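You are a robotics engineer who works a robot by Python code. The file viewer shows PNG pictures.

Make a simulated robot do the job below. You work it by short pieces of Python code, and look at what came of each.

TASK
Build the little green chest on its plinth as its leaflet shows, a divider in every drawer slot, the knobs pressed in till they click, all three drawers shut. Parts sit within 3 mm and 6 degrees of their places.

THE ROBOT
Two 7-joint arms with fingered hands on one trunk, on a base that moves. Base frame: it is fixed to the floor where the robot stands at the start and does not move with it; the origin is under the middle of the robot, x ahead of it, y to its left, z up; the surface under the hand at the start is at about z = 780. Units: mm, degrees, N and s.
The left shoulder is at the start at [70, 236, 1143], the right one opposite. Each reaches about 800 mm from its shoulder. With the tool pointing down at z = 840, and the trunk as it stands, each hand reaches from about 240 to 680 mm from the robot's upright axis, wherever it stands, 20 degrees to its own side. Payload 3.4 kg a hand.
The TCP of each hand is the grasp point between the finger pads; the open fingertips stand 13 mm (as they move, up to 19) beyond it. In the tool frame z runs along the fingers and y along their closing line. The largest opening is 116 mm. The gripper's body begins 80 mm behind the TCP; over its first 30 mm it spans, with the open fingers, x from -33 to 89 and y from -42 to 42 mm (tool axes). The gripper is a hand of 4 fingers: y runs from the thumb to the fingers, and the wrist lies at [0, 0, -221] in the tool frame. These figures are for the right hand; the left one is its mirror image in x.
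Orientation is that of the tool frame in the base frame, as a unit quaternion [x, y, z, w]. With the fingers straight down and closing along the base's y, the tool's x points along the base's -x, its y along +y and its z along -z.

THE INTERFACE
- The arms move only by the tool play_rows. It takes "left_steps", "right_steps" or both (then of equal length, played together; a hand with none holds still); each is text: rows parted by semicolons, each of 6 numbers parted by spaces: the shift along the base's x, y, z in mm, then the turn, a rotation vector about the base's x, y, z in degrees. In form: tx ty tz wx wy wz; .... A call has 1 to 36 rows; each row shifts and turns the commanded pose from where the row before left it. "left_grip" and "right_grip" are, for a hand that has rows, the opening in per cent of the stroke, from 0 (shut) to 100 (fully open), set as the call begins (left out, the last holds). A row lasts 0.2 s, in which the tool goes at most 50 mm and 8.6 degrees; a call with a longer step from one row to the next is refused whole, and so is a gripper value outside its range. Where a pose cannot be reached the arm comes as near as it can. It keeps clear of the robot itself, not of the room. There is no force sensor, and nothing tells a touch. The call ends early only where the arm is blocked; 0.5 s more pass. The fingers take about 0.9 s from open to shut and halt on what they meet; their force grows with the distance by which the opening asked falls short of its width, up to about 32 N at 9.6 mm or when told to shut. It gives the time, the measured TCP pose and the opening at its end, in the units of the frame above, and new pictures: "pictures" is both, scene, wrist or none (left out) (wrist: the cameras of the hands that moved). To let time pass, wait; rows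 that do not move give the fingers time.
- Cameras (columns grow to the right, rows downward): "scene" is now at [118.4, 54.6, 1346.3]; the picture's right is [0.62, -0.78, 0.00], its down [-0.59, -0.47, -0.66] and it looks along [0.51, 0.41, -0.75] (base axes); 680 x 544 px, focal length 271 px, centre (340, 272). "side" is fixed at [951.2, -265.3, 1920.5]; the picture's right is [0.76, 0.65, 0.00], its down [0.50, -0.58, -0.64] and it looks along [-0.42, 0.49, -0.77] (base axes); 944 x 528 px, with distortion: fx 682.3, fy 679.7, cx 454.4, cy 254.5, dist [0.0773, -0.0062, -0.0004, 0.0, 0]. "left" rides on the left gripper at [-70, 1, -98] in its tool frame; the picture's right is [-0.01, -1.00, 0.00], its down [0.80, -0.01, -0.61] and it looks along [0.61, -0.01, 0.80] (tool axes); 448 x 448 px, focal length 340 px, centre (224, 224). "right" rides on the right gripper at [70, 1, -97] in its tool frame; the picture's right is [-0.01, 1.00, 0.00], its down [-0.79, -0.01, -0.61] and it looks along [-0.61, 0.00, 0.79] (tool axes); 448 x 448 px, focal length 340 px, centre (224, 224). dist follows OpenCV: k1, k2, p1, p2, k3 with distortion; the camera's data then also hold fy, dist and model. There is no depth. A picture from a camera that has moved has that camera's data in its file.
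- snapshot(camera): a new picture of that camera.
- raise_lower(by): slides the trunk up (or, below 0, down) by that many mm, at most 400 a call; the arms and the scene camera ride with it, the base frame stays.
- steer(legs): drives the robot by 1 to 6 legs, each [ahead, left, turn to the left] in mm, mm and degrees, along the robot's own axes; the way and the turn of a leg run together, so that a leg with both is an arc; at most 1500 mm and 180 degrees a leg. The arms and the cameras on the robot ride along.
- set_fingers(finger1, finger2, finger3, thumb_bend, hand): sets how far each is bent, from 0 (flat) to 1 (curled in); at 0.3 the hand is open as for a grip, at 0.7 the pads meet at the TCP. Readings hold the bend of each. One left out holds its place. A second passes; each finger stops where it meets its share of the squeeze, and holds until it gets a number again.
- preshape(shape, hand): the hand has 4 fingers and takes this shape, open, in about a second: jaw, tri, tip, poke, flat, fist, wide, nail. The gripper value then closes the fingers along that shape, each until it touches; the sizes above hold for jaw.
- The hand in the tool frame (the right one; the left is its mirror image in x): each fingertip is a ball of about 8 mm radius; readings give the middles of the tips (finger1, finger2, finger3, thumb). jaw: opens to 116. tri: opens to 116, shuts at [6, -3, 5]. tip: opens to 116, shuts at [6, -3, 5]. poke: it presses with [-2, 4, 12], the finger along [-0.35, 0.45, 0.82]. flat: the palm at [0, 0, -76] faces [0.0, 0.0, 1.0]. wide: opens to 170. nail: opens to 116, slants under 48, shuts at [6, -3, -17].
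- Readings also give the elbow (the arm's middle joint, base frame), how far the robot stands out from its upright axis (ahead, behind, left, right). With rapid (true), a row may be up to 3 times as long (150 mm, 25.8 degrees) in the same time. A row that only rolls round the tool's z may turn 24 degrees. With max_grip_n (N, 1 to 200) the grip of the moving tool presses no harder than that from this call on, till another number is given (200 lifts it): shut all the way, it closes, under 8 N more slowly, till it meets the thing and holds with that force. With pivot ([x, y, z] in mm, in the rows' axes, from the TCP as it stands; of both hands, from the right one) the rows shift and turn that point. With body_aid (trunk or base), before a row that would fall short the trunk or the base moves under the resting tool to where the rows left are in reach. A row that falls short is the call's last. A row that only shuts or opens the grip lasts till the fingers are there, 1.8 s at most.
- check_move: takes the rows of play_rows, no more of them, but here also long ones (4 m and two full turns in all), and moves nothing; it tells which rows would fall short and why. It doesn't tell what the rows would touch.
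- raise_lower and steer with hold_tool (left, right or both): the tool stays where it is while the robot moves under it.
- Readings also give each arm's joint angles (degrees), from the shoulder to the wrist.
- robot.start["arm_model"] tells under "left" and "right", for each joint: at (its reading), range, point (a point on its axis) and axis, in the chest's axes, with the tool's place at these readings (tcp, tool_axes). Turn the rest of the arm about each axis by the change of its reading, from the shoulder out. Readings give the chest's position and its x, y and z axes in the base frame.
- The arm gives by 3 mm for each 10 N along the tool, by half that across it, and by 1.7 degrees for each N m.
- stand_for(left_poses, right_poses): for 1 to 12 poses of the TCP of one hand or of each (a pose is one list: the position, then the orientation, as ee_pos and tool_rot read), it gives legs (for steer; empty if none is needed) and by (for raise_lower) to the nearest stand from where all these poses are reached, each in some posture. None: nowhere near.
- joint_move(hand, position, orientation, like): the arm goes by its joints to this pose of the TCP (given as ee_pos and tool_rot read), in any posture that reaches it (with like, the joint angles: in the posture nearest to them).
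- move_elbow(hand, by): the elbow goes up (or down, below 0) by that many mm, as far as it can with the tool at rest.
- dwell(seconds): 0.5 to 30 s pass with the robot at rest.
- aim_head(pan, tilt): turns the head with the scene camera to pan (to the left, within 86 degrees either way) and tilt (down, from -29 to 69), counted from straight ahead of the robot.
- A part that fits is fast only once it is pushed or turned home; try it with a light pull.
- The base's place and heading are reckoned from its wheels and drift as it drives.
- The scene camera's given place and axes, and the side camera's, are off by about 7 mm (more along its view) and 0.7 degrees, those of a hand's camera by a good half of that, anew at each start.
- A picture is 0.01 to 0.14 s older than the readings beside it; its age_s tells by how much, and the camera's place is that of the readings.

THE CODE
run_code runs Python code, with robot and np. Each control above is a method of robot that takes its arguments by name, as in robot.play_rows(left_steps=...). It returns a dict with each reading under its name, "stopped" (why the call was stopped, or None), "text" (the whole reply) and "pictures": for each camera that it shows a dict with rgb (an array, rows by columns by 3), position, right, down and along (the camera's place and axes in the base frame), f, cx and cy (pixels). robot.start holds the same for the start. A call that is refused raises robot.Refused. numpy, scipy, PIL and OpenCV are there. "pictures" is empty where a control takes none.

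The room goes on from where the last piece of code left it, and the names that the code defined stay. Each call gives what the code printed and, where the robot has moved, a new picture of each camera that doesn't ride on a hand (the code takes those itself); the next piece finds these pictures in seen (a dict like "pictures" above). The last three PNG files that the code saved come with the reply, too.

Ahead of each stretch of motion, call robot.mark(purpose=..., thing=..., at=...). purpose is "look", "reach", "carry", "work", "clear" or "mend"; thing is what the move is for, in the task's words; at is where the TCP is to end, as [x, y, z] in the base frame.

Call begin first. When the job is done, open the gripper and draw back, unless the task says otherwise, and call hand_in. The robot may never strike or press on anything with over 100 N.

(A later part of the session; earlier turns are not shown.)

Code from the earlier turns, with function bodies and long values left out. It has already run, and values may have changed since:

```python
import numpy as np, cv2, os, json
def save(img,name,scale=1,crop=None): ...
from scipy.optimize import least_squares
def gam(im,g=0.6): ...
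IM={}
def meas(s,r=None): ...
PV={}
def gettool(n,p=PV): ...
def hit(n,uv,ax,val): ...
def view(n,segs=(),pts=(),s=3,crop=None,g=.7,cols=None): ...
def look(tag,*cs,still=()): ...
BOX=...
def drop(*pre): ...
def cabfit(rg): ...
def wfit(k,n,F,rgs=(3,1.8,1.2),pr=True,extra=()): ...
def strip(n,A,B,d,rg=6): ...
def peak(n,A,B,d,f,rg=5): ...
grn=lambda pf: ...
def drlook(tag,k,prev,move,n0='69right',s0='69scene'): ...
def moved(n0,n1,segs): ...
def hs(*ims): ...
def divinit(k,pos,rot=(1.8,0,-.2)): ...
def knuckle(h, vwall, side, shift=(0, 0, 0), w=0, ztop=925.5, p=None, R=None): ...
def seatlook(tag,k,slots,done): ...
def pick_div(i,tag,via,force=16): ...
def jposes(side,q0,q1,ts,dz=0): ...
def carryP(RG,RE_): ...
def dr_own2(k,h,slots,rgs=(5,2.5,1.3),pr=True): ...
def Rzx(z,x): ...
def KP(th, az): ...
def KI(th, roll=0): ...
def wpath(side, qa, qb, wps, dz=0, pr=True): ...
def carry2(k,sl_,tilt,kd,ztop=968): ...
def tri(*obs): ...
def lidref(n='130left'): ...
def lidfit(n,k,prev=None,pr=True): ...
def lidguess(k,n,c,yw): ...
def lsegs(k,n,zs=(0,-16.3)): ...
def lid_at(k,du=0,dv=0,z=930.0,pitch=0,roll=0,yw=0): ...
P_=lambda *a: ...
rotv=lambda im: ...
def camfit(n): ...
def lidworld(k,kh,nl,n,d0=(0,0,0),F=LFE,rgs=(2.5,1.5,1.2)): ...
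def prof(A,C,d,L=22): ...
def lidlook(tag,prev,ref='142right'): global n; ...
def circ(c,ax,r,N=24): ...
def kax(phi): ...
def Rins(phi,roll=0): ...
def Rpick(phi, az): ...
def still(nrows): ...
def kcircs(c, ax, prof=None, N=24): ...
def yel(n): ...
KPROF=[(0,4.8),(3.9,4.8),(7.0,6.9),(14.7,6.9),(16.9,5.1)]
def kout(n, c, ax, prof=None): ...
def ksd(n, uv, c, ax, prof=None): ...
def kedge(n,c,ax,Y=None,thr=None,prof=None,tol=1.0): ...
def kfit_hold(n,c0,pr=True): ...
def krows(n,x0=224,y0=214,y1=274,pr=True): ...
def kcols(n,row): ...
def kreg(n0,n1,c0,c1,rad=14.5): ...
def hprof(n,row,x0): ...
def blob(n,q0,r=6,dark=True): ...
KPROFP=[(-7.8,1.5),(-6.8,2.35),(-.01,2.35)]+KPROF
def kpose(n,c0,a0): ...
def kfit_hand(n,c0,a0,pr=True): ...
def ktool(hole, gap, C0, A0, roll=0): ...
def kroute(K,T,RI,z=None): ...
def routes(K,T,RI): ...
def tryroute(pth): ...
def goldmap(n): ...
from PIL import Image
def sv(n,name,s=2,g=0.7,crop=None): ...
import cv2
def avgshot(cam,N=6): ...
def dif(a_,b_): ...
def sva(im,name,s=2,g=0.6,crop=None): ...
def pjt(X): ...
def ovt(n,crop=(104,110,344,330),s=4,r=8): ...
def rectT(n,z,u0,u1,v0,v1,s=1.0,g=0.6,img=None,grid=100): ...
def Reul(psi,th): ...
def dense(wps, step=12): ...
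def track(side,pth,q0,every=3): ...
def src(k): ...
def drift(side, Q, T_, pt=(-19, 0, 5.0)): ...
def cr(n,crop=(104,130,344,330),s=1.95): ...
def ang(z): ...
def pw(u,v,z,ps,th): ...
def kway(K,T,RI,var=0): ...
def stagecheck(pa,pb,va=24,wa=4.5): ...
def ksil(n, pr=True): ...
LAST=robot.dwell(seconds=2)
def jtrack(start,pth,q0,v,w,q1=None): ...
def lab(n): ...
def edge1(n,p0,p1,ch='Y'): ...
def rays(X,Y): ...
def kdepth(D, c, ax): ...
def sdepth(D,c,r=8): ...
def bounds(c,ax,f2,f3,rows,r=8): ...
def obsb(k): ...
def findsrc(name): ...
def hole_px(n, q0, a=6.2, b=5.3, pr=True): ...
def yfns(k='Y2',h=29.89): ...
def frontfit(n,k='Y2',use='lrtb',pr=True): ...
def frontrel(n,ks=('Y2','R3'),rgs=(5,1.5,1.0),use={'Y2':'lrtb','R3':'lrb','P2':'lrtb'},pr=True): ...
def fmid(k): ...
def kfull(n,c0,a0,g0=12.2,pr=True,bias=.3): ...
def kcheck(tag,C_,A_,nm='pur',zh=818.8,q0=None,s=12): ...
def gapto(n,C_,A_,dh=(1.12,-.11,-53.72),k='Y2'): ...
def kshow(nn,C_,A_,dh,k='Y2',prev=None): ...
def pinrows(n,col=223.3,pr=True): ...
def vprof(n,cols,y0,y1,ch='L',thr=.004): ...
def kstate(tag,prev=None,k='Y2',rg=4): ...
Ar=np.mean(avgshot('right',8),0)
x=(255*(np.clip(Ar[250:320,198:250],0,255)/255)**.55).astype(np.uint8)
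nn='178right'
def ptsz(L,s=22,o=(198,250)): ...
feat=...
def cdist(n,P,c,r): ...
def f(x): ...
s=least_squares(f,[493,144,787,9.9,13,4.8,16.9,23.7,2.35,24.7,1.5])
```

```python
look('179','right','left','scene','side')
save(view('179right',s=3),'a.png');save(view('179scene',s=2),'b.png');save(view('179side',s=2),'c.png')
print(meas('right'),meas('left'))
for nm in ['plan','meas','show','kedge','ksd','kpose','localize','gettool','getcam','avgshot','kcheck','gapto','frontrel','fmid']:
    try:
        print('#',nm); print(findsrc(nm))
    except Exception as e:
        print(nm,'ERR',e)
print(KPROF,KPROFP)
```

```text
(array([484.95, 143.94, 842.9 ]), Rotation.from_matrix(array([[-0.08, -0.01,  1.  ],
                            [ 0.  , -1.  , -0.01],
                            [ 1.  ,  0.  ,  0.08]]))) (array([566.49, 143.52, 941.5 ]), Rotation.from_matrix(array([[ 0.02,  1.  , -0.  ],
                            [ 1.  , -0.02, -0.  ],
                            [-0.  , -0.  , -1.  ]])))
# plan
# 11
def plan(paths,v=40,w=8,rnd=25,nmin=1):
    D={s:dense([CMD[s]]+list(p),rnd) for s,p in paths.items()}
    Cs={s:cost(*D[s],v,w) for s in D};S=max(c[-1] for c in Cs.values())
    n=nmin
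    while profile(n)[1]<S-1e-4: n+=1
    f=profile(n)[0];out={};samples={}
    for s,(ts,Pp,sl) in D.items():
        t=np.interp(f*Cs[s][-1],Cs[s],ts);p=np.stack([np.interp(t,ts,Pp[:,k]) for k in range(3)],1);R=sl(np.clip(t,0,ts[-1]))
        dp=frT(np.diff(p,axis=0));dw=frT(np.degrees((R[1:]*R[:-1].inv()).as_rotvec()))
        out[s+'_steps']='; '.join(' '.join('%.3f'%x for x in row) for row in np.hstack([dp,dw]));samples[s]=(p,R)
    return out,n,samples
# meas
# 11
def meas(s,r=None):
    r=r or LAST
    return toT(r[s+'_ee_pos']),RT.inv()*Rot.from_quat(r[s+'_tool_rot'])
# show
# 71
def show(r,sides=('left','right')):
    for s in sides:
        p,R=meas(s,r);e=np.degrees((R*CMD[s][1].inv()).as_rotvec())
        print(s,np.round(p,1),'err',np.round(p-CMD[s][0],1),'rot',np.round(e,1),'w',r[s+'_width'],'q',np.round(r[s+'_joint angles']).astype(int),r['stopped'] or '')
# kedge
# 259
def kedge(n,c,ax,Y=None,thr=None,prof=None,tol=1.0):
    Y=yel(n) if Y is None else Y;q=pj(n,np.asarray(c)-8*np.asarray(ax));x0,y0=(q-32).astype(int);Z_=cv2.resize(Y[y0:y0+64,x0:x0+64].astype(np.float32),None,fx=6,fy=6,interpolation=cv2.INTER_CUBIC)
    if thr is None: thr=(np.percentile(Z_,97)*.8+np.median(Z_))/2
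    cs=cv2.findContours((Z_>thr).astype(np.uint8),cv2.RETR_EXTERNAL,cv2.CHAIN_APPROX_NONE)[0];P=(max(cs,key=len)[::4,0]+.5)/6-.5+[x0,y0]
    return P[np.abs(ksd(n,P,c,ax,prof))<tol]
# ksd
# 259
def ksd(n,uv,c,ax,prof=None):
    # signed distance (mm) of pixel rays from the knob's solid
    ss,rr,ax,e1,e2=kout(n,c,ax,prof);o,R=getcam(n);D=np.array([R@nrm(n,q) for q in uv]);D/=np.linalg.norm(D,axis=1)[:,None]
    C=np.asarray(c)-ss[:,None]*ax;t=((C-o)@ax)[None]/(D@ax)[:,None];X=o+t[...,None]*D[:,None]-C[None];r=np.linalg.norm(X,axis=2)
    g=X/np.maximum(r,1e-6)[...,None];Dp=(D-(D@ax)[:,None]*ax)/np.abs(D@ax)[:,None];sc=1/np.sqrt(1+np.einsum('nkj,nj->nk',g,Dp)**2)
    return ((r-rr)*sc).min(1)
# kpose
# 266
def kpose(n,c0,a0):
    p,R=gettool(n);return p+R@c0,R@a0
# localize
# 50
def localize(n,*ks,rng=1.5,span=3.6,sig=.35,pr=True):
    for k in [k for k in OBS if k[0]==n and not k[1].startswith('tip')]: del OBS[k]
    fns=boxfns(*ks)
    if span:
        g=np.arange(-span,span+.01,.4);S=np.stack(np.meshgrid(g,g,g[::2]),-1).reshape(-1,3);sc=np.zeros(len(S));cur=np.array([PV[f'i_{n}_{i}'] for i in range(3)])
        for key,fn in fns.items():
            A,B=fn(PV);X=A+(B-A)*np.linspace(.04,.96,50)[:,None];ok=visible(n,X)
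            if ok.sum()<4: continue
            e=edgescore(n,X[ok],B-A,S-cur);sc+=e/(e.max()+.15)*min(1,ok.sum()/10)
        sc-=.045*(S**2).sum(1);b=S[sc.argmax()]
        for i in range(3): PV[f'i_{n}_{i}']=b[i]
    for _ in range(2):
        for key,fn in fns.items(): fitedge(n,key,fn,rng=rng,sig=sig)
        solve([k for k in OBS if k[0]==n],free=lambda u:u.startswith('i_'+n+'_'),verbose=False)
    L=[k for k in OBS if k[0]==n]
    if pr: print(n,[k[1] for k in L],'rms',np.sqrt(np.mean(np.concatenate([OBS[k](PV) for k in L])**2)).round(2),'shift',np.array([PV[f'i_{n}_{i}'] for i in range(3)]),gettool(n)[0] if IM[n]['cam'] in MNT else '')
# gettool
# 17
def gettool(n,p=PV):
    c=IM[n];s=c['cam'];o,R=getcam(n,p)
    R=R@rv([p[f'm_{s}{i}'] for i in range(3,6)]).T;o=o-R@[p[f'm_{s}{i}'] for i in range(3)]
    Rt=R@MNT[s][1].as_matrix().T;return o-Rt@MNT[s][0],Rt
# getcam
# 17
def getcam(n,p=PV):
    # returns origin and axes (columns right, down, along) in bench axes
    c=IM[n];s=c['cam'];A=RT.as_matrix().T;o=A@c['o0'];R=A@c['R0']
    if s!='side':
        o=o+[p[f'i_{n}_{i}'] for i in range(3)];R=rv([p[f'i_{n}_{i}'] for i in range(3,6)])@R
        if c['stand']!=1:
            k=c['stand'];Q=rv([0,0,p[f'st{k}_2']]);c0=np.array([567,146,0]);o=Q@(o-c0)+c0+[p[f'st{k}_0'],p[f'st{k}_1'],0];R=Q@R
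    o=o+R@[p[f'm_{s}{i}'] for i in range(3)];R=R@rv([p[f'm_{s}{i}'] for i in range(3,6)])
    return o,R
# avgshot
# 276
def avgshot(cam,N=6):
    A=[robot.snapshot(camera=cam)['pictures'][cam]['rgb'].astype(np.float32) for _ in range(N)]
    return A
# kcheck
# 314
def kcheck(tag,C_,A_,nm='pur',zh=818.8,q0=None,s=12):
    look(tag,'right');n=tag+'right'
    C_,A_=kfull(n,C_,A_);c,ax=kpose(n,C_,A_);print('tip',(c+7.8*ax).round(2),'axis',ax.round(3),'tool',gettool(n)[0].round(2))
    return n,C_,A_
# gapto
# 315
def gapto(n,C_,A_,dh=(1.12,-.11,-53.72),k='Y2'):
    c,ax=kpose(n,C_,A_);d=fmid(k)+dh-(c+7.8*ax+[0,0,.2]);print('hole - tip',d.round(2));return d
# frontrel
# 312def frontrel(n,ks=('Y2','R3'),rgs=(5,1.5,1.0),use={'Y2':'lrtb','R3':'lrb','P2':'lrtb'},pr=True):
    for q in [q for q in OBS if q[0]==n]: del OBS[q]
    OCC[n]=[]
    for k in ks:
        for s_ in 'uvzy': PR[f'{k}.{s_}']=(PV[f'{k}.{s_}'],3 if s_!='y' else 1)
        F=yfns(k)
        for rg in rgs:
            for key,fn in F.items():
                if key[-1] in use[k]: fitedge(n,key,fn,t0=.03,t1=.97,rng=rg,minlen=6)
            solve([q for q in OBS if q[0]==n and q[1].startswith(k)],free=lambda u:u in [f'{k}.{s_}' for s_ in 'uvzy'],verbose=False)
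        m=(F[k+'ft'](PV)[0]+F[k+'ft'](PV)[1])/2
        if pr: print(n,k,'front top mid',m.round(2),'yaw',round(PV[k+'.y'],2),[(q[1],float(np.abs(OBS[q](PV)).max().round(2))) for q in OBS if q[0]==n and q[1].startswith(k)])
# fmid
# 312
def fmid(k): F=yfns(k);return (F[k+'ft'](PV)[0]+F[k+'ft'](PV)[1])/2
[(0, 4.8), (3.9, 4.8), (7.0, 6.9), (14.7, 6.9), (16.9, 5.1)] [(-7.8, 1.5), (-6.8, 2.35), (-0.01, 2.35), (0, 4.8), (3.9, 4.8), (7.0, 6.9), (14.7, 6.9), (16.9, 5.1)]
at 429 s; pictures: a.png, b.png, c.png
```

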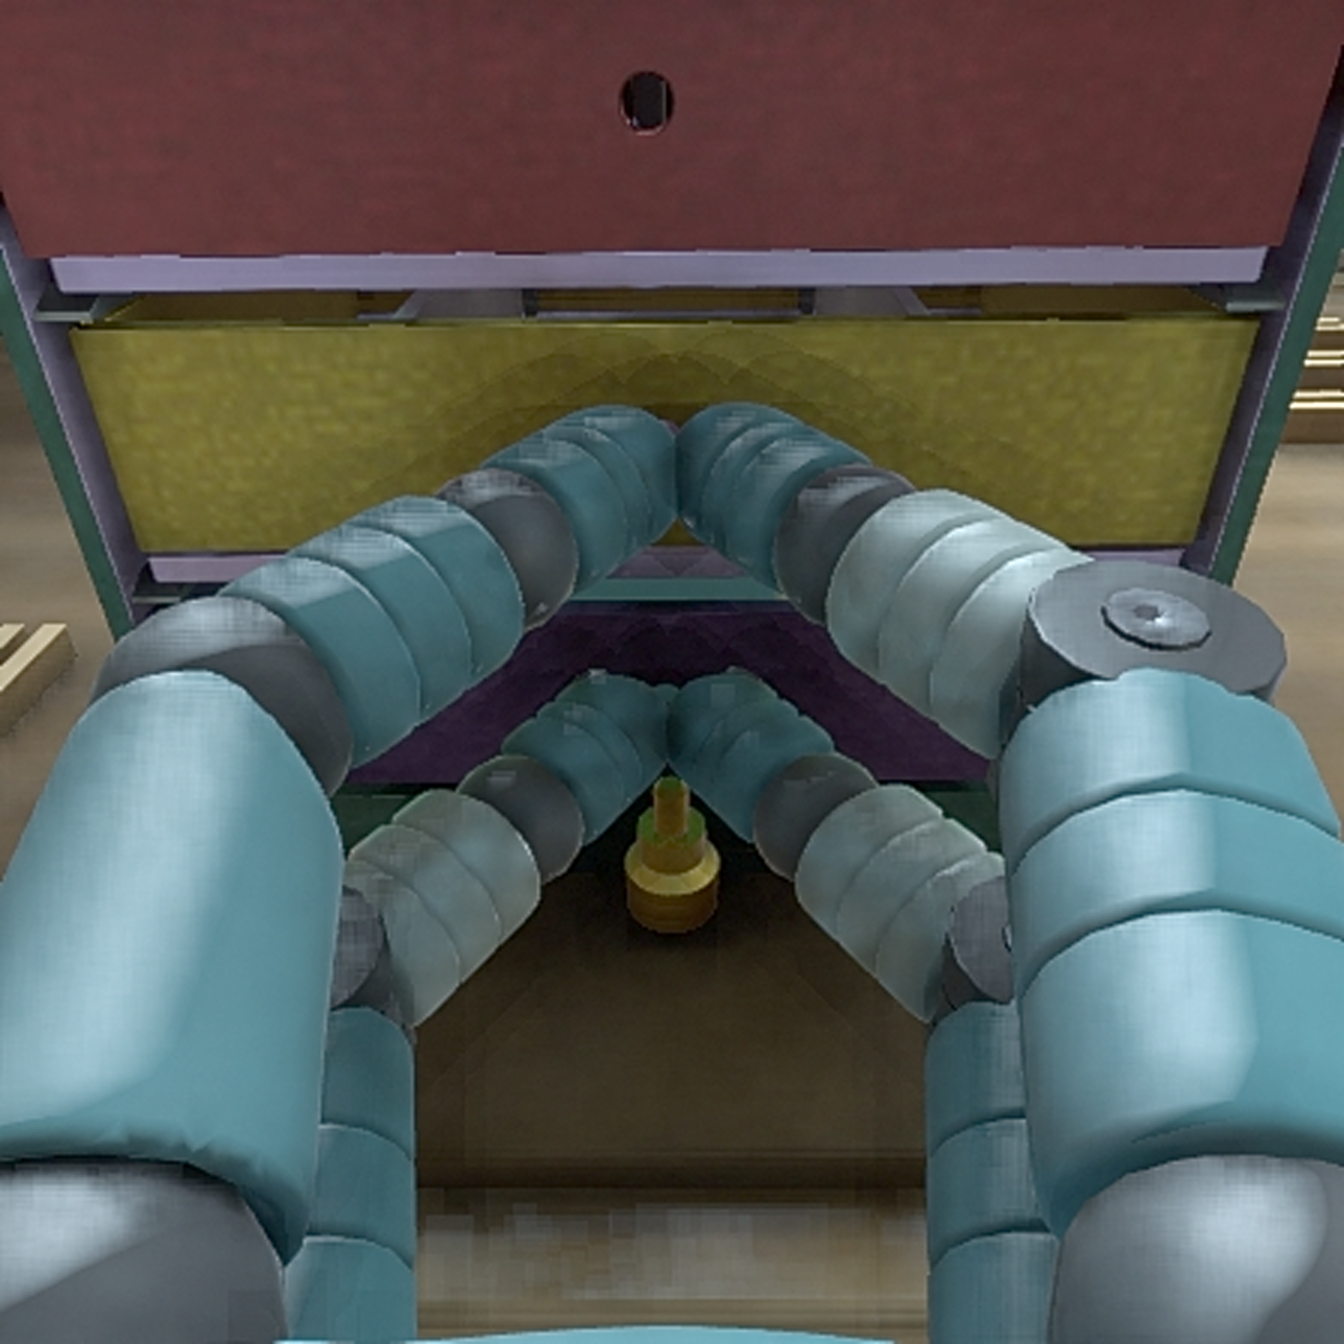

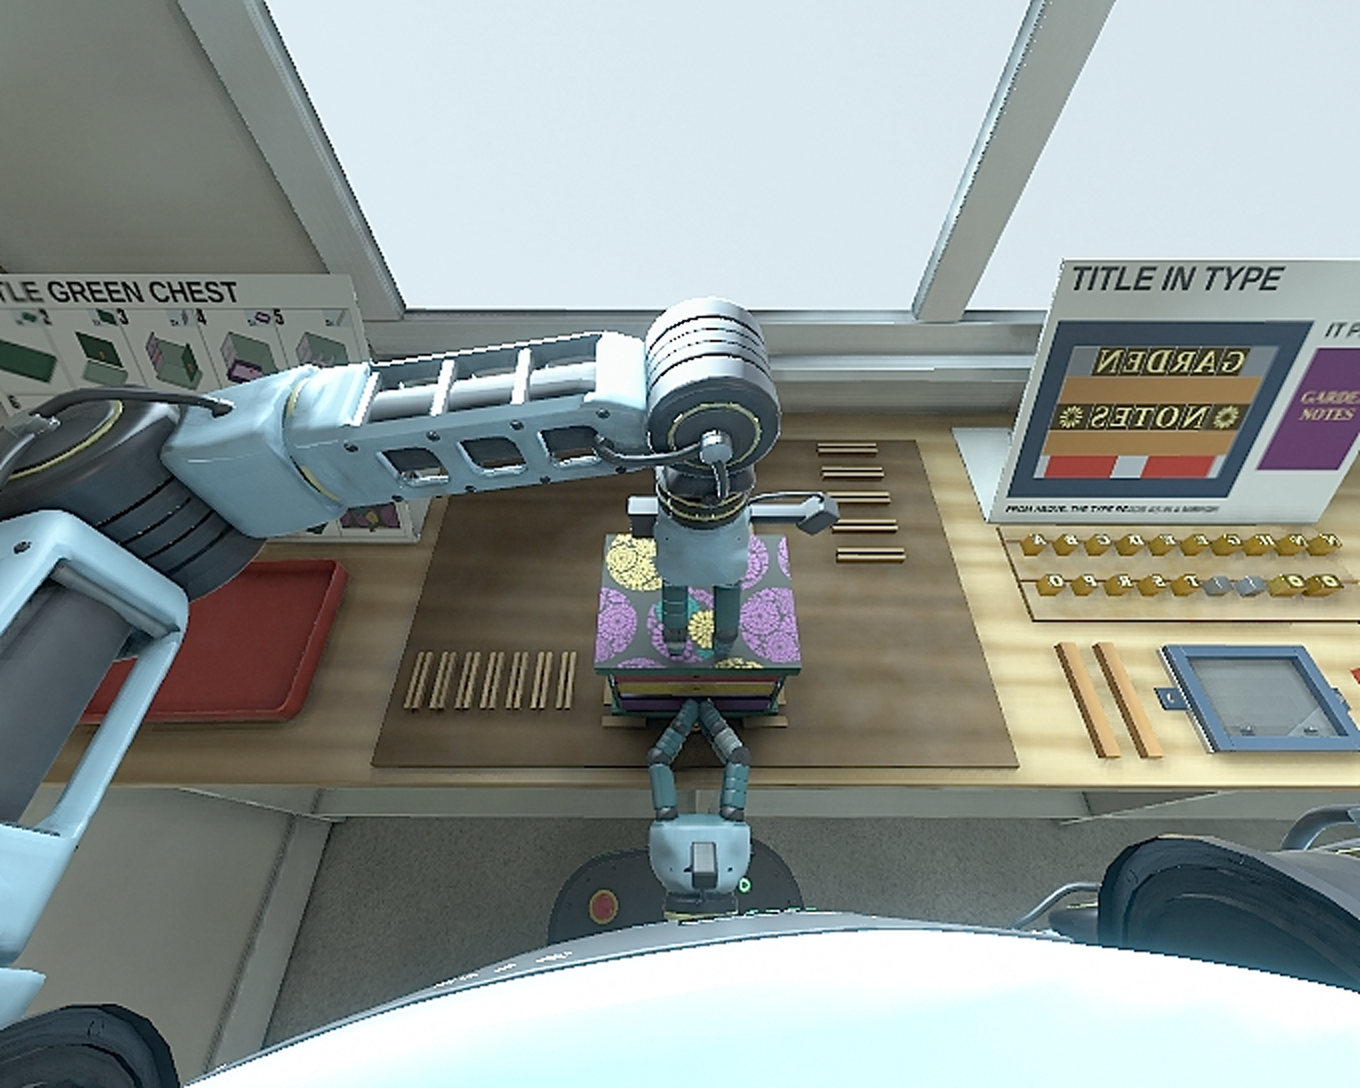

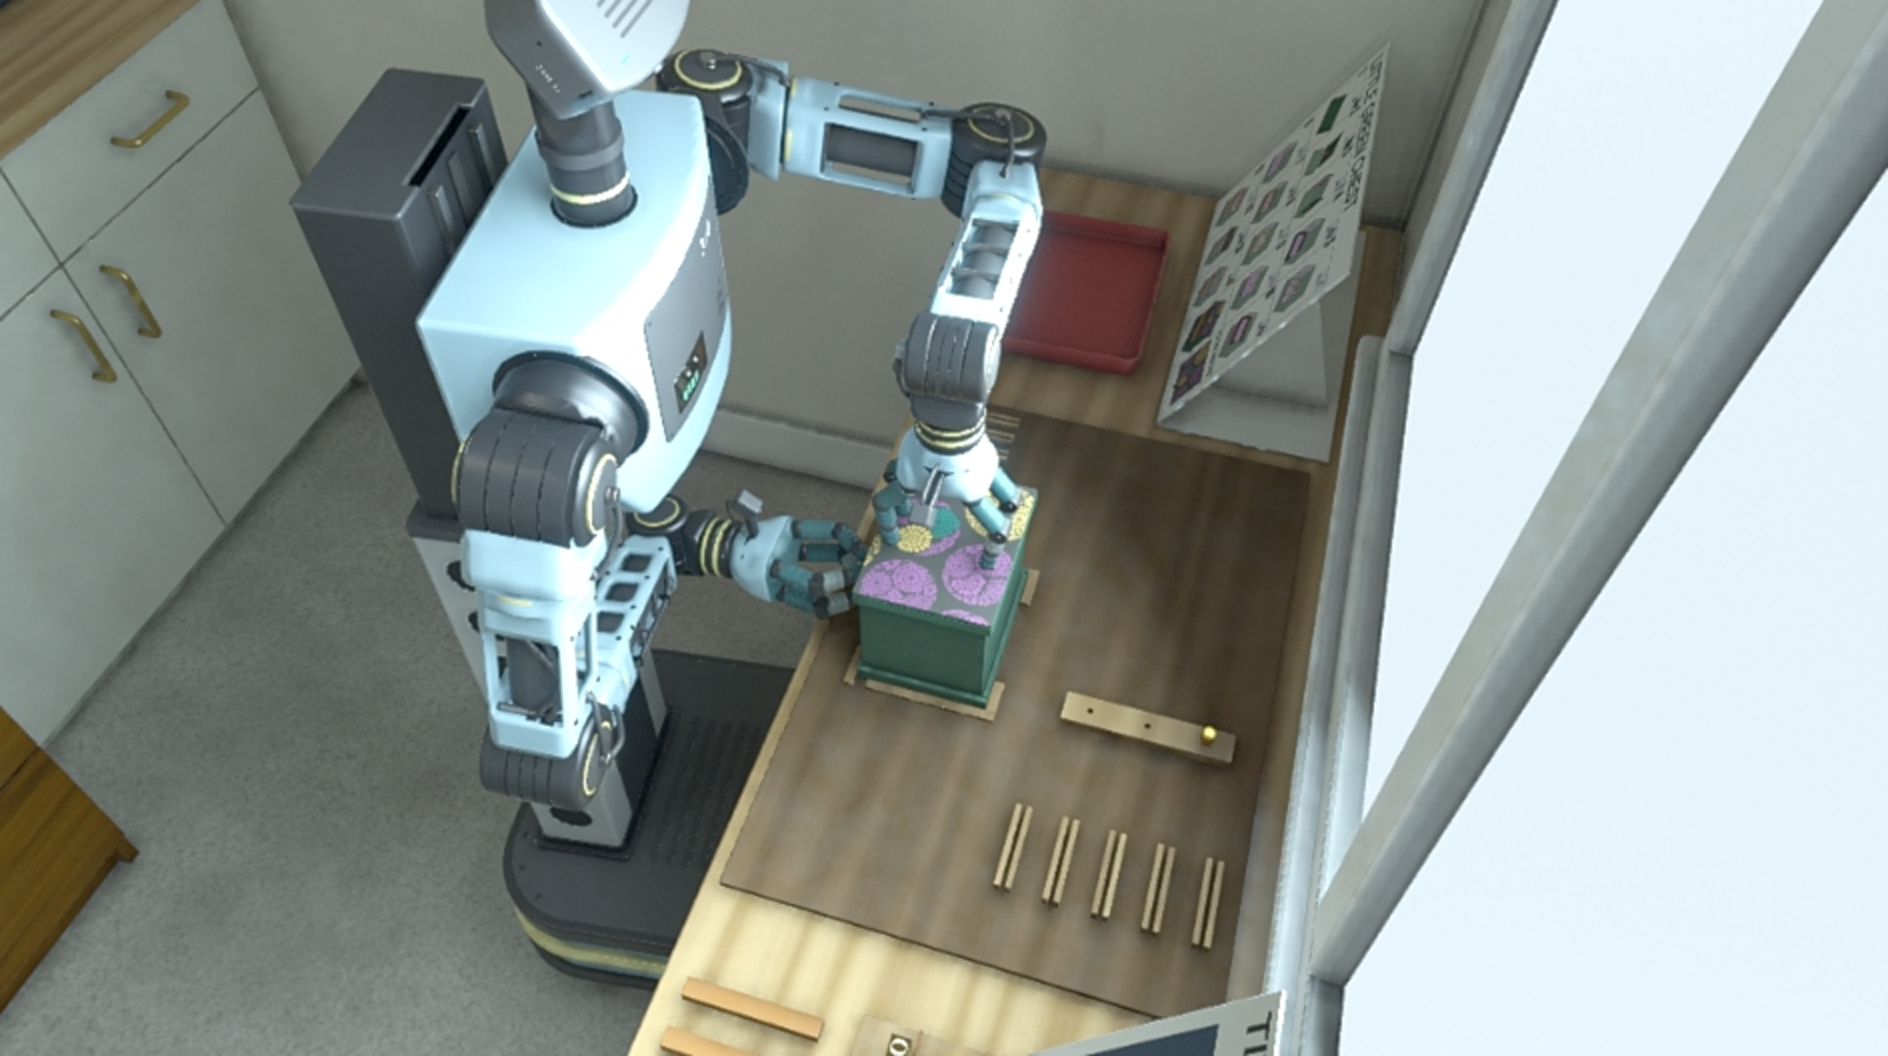

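```python
row=lambda ks:hs(*[view(k+'right',s=6,crop=(186,185,262,295),g=.5) for k in ks])
save(np.vstack([row(['161','162','164','165']),row(['166','167','168','169'])]),'a.png')
save(np.vstack([row(['170','171','172','173']),row(['174','175','176','177'])]),'b.png')
import re
hits=[]
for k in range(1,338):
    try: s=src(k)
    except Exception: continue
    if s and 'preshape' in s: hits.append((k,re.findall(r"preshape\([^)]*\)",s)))
print(hits)
print({k:(v if not hasattr(v,'shape') else v.shape) for k,v in LAST.items() if k not in('pictures','text')})
```

```text
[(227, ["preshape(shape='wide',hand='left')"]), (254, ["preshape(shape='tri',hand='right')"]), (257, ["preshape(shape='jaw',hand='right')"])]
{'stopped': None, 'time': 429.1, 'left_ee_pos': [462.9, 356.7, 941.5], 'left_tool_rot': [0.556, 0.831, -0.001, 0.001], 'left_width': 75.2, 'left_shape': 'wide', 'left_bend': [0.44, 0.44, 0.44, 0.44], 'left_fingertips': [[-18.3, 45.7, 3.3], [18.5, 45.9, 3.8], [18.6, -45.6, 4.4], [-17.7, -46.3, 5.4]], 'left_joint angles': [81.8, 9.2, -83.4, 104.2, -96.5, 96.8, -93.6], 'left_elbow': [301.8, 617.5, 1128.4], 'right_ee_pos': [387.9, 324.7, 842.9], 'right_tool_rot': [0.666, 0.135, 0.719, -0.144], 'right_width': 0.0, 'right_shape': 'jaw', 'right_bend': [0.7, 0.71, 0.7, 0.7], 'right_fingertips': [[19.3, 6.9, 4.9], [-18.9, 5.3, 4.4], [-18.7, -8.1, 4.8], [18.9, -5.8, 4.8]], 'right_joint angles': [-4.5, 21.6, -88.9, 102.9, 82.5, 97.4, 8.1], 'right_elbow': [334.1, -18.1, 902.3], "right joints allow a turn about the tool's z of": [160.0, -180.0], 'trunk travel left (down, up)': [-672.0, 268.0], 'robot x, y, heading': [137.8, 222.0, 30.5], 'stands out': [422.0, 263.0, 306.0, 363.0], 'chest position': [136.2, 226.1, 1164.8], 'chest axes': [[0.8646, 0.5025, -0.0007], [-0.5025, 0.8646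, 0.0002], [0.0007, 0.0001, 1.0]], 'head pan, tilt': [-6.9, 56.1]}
at 429 s; pictures: a.png, b.png
```

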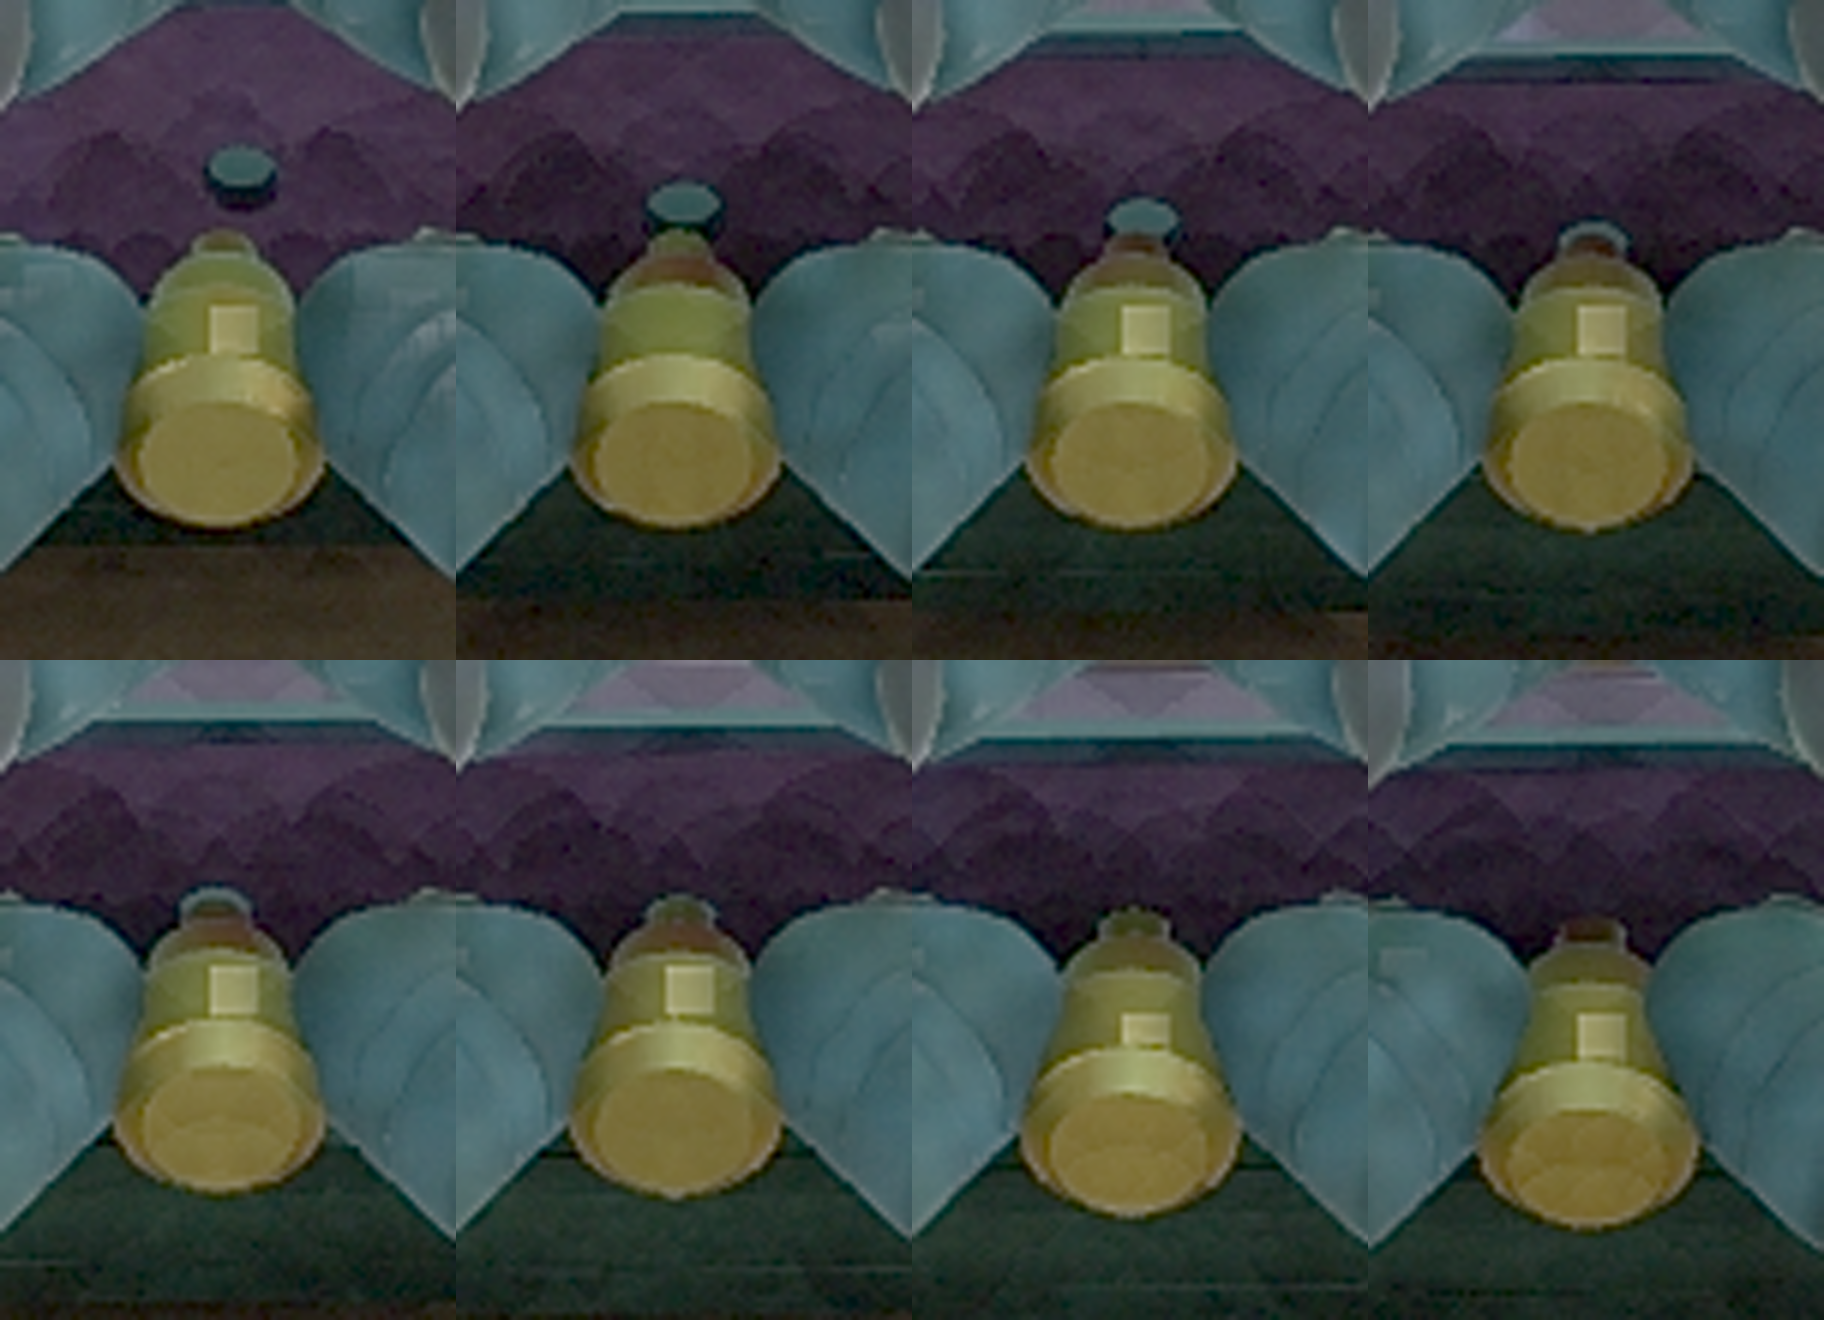

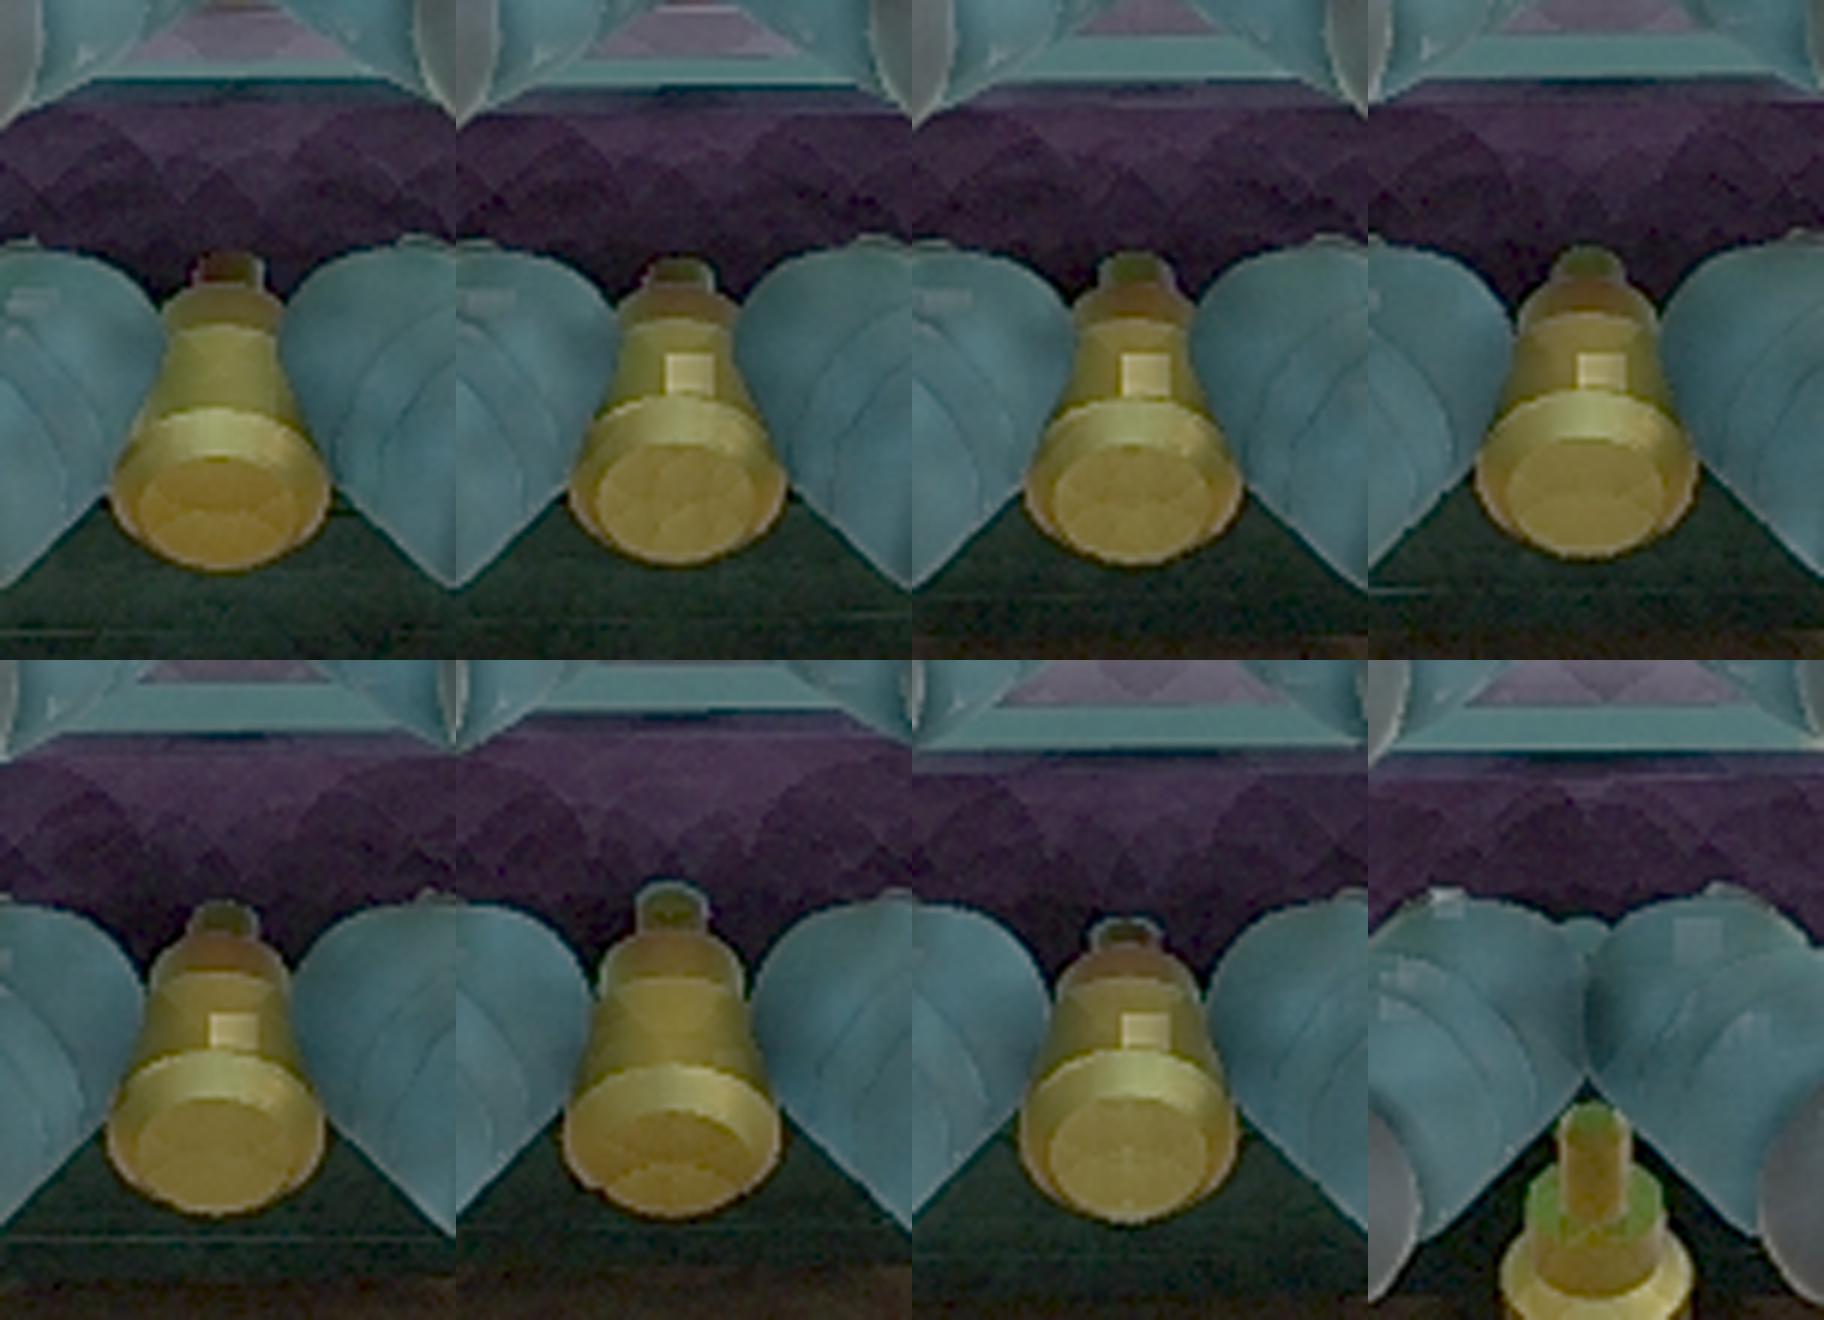

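```python
keys=[k for k in IM if IM[k]['cam'] in('left','right')]
print(len(keys))
def sheet(ks,nc=10,sz=186):
    T_=[]
    for k in ks:
        im=cv2.resize(gam(IM[k]['rgb'],.7),(sz,sz),interpolation=cv2.INTER_AREA).copy();cv2.putText(im,k,(2,14),0,.5,(255,255,0),2);T_.append(im)
    while len(T_)%nc: T_.append(np.zeros((sz,sz,3),np.uint8))
    return np.vstack([np.hstack(T_[i:i+nc]) for i in range(0,len(T_),nc)])
save(sheet(keys[:90]),'a.png');save(sheet(keys[90:180]),'b.png')
import os;print([f for f in os.listdir('.') if f.endswith('.png')])
```

```text
254
['r.png', 'a.png', 'c.png', 's.png', 'l.png', 'b.png']
at 429 s; pictures: a.png, b.png
```

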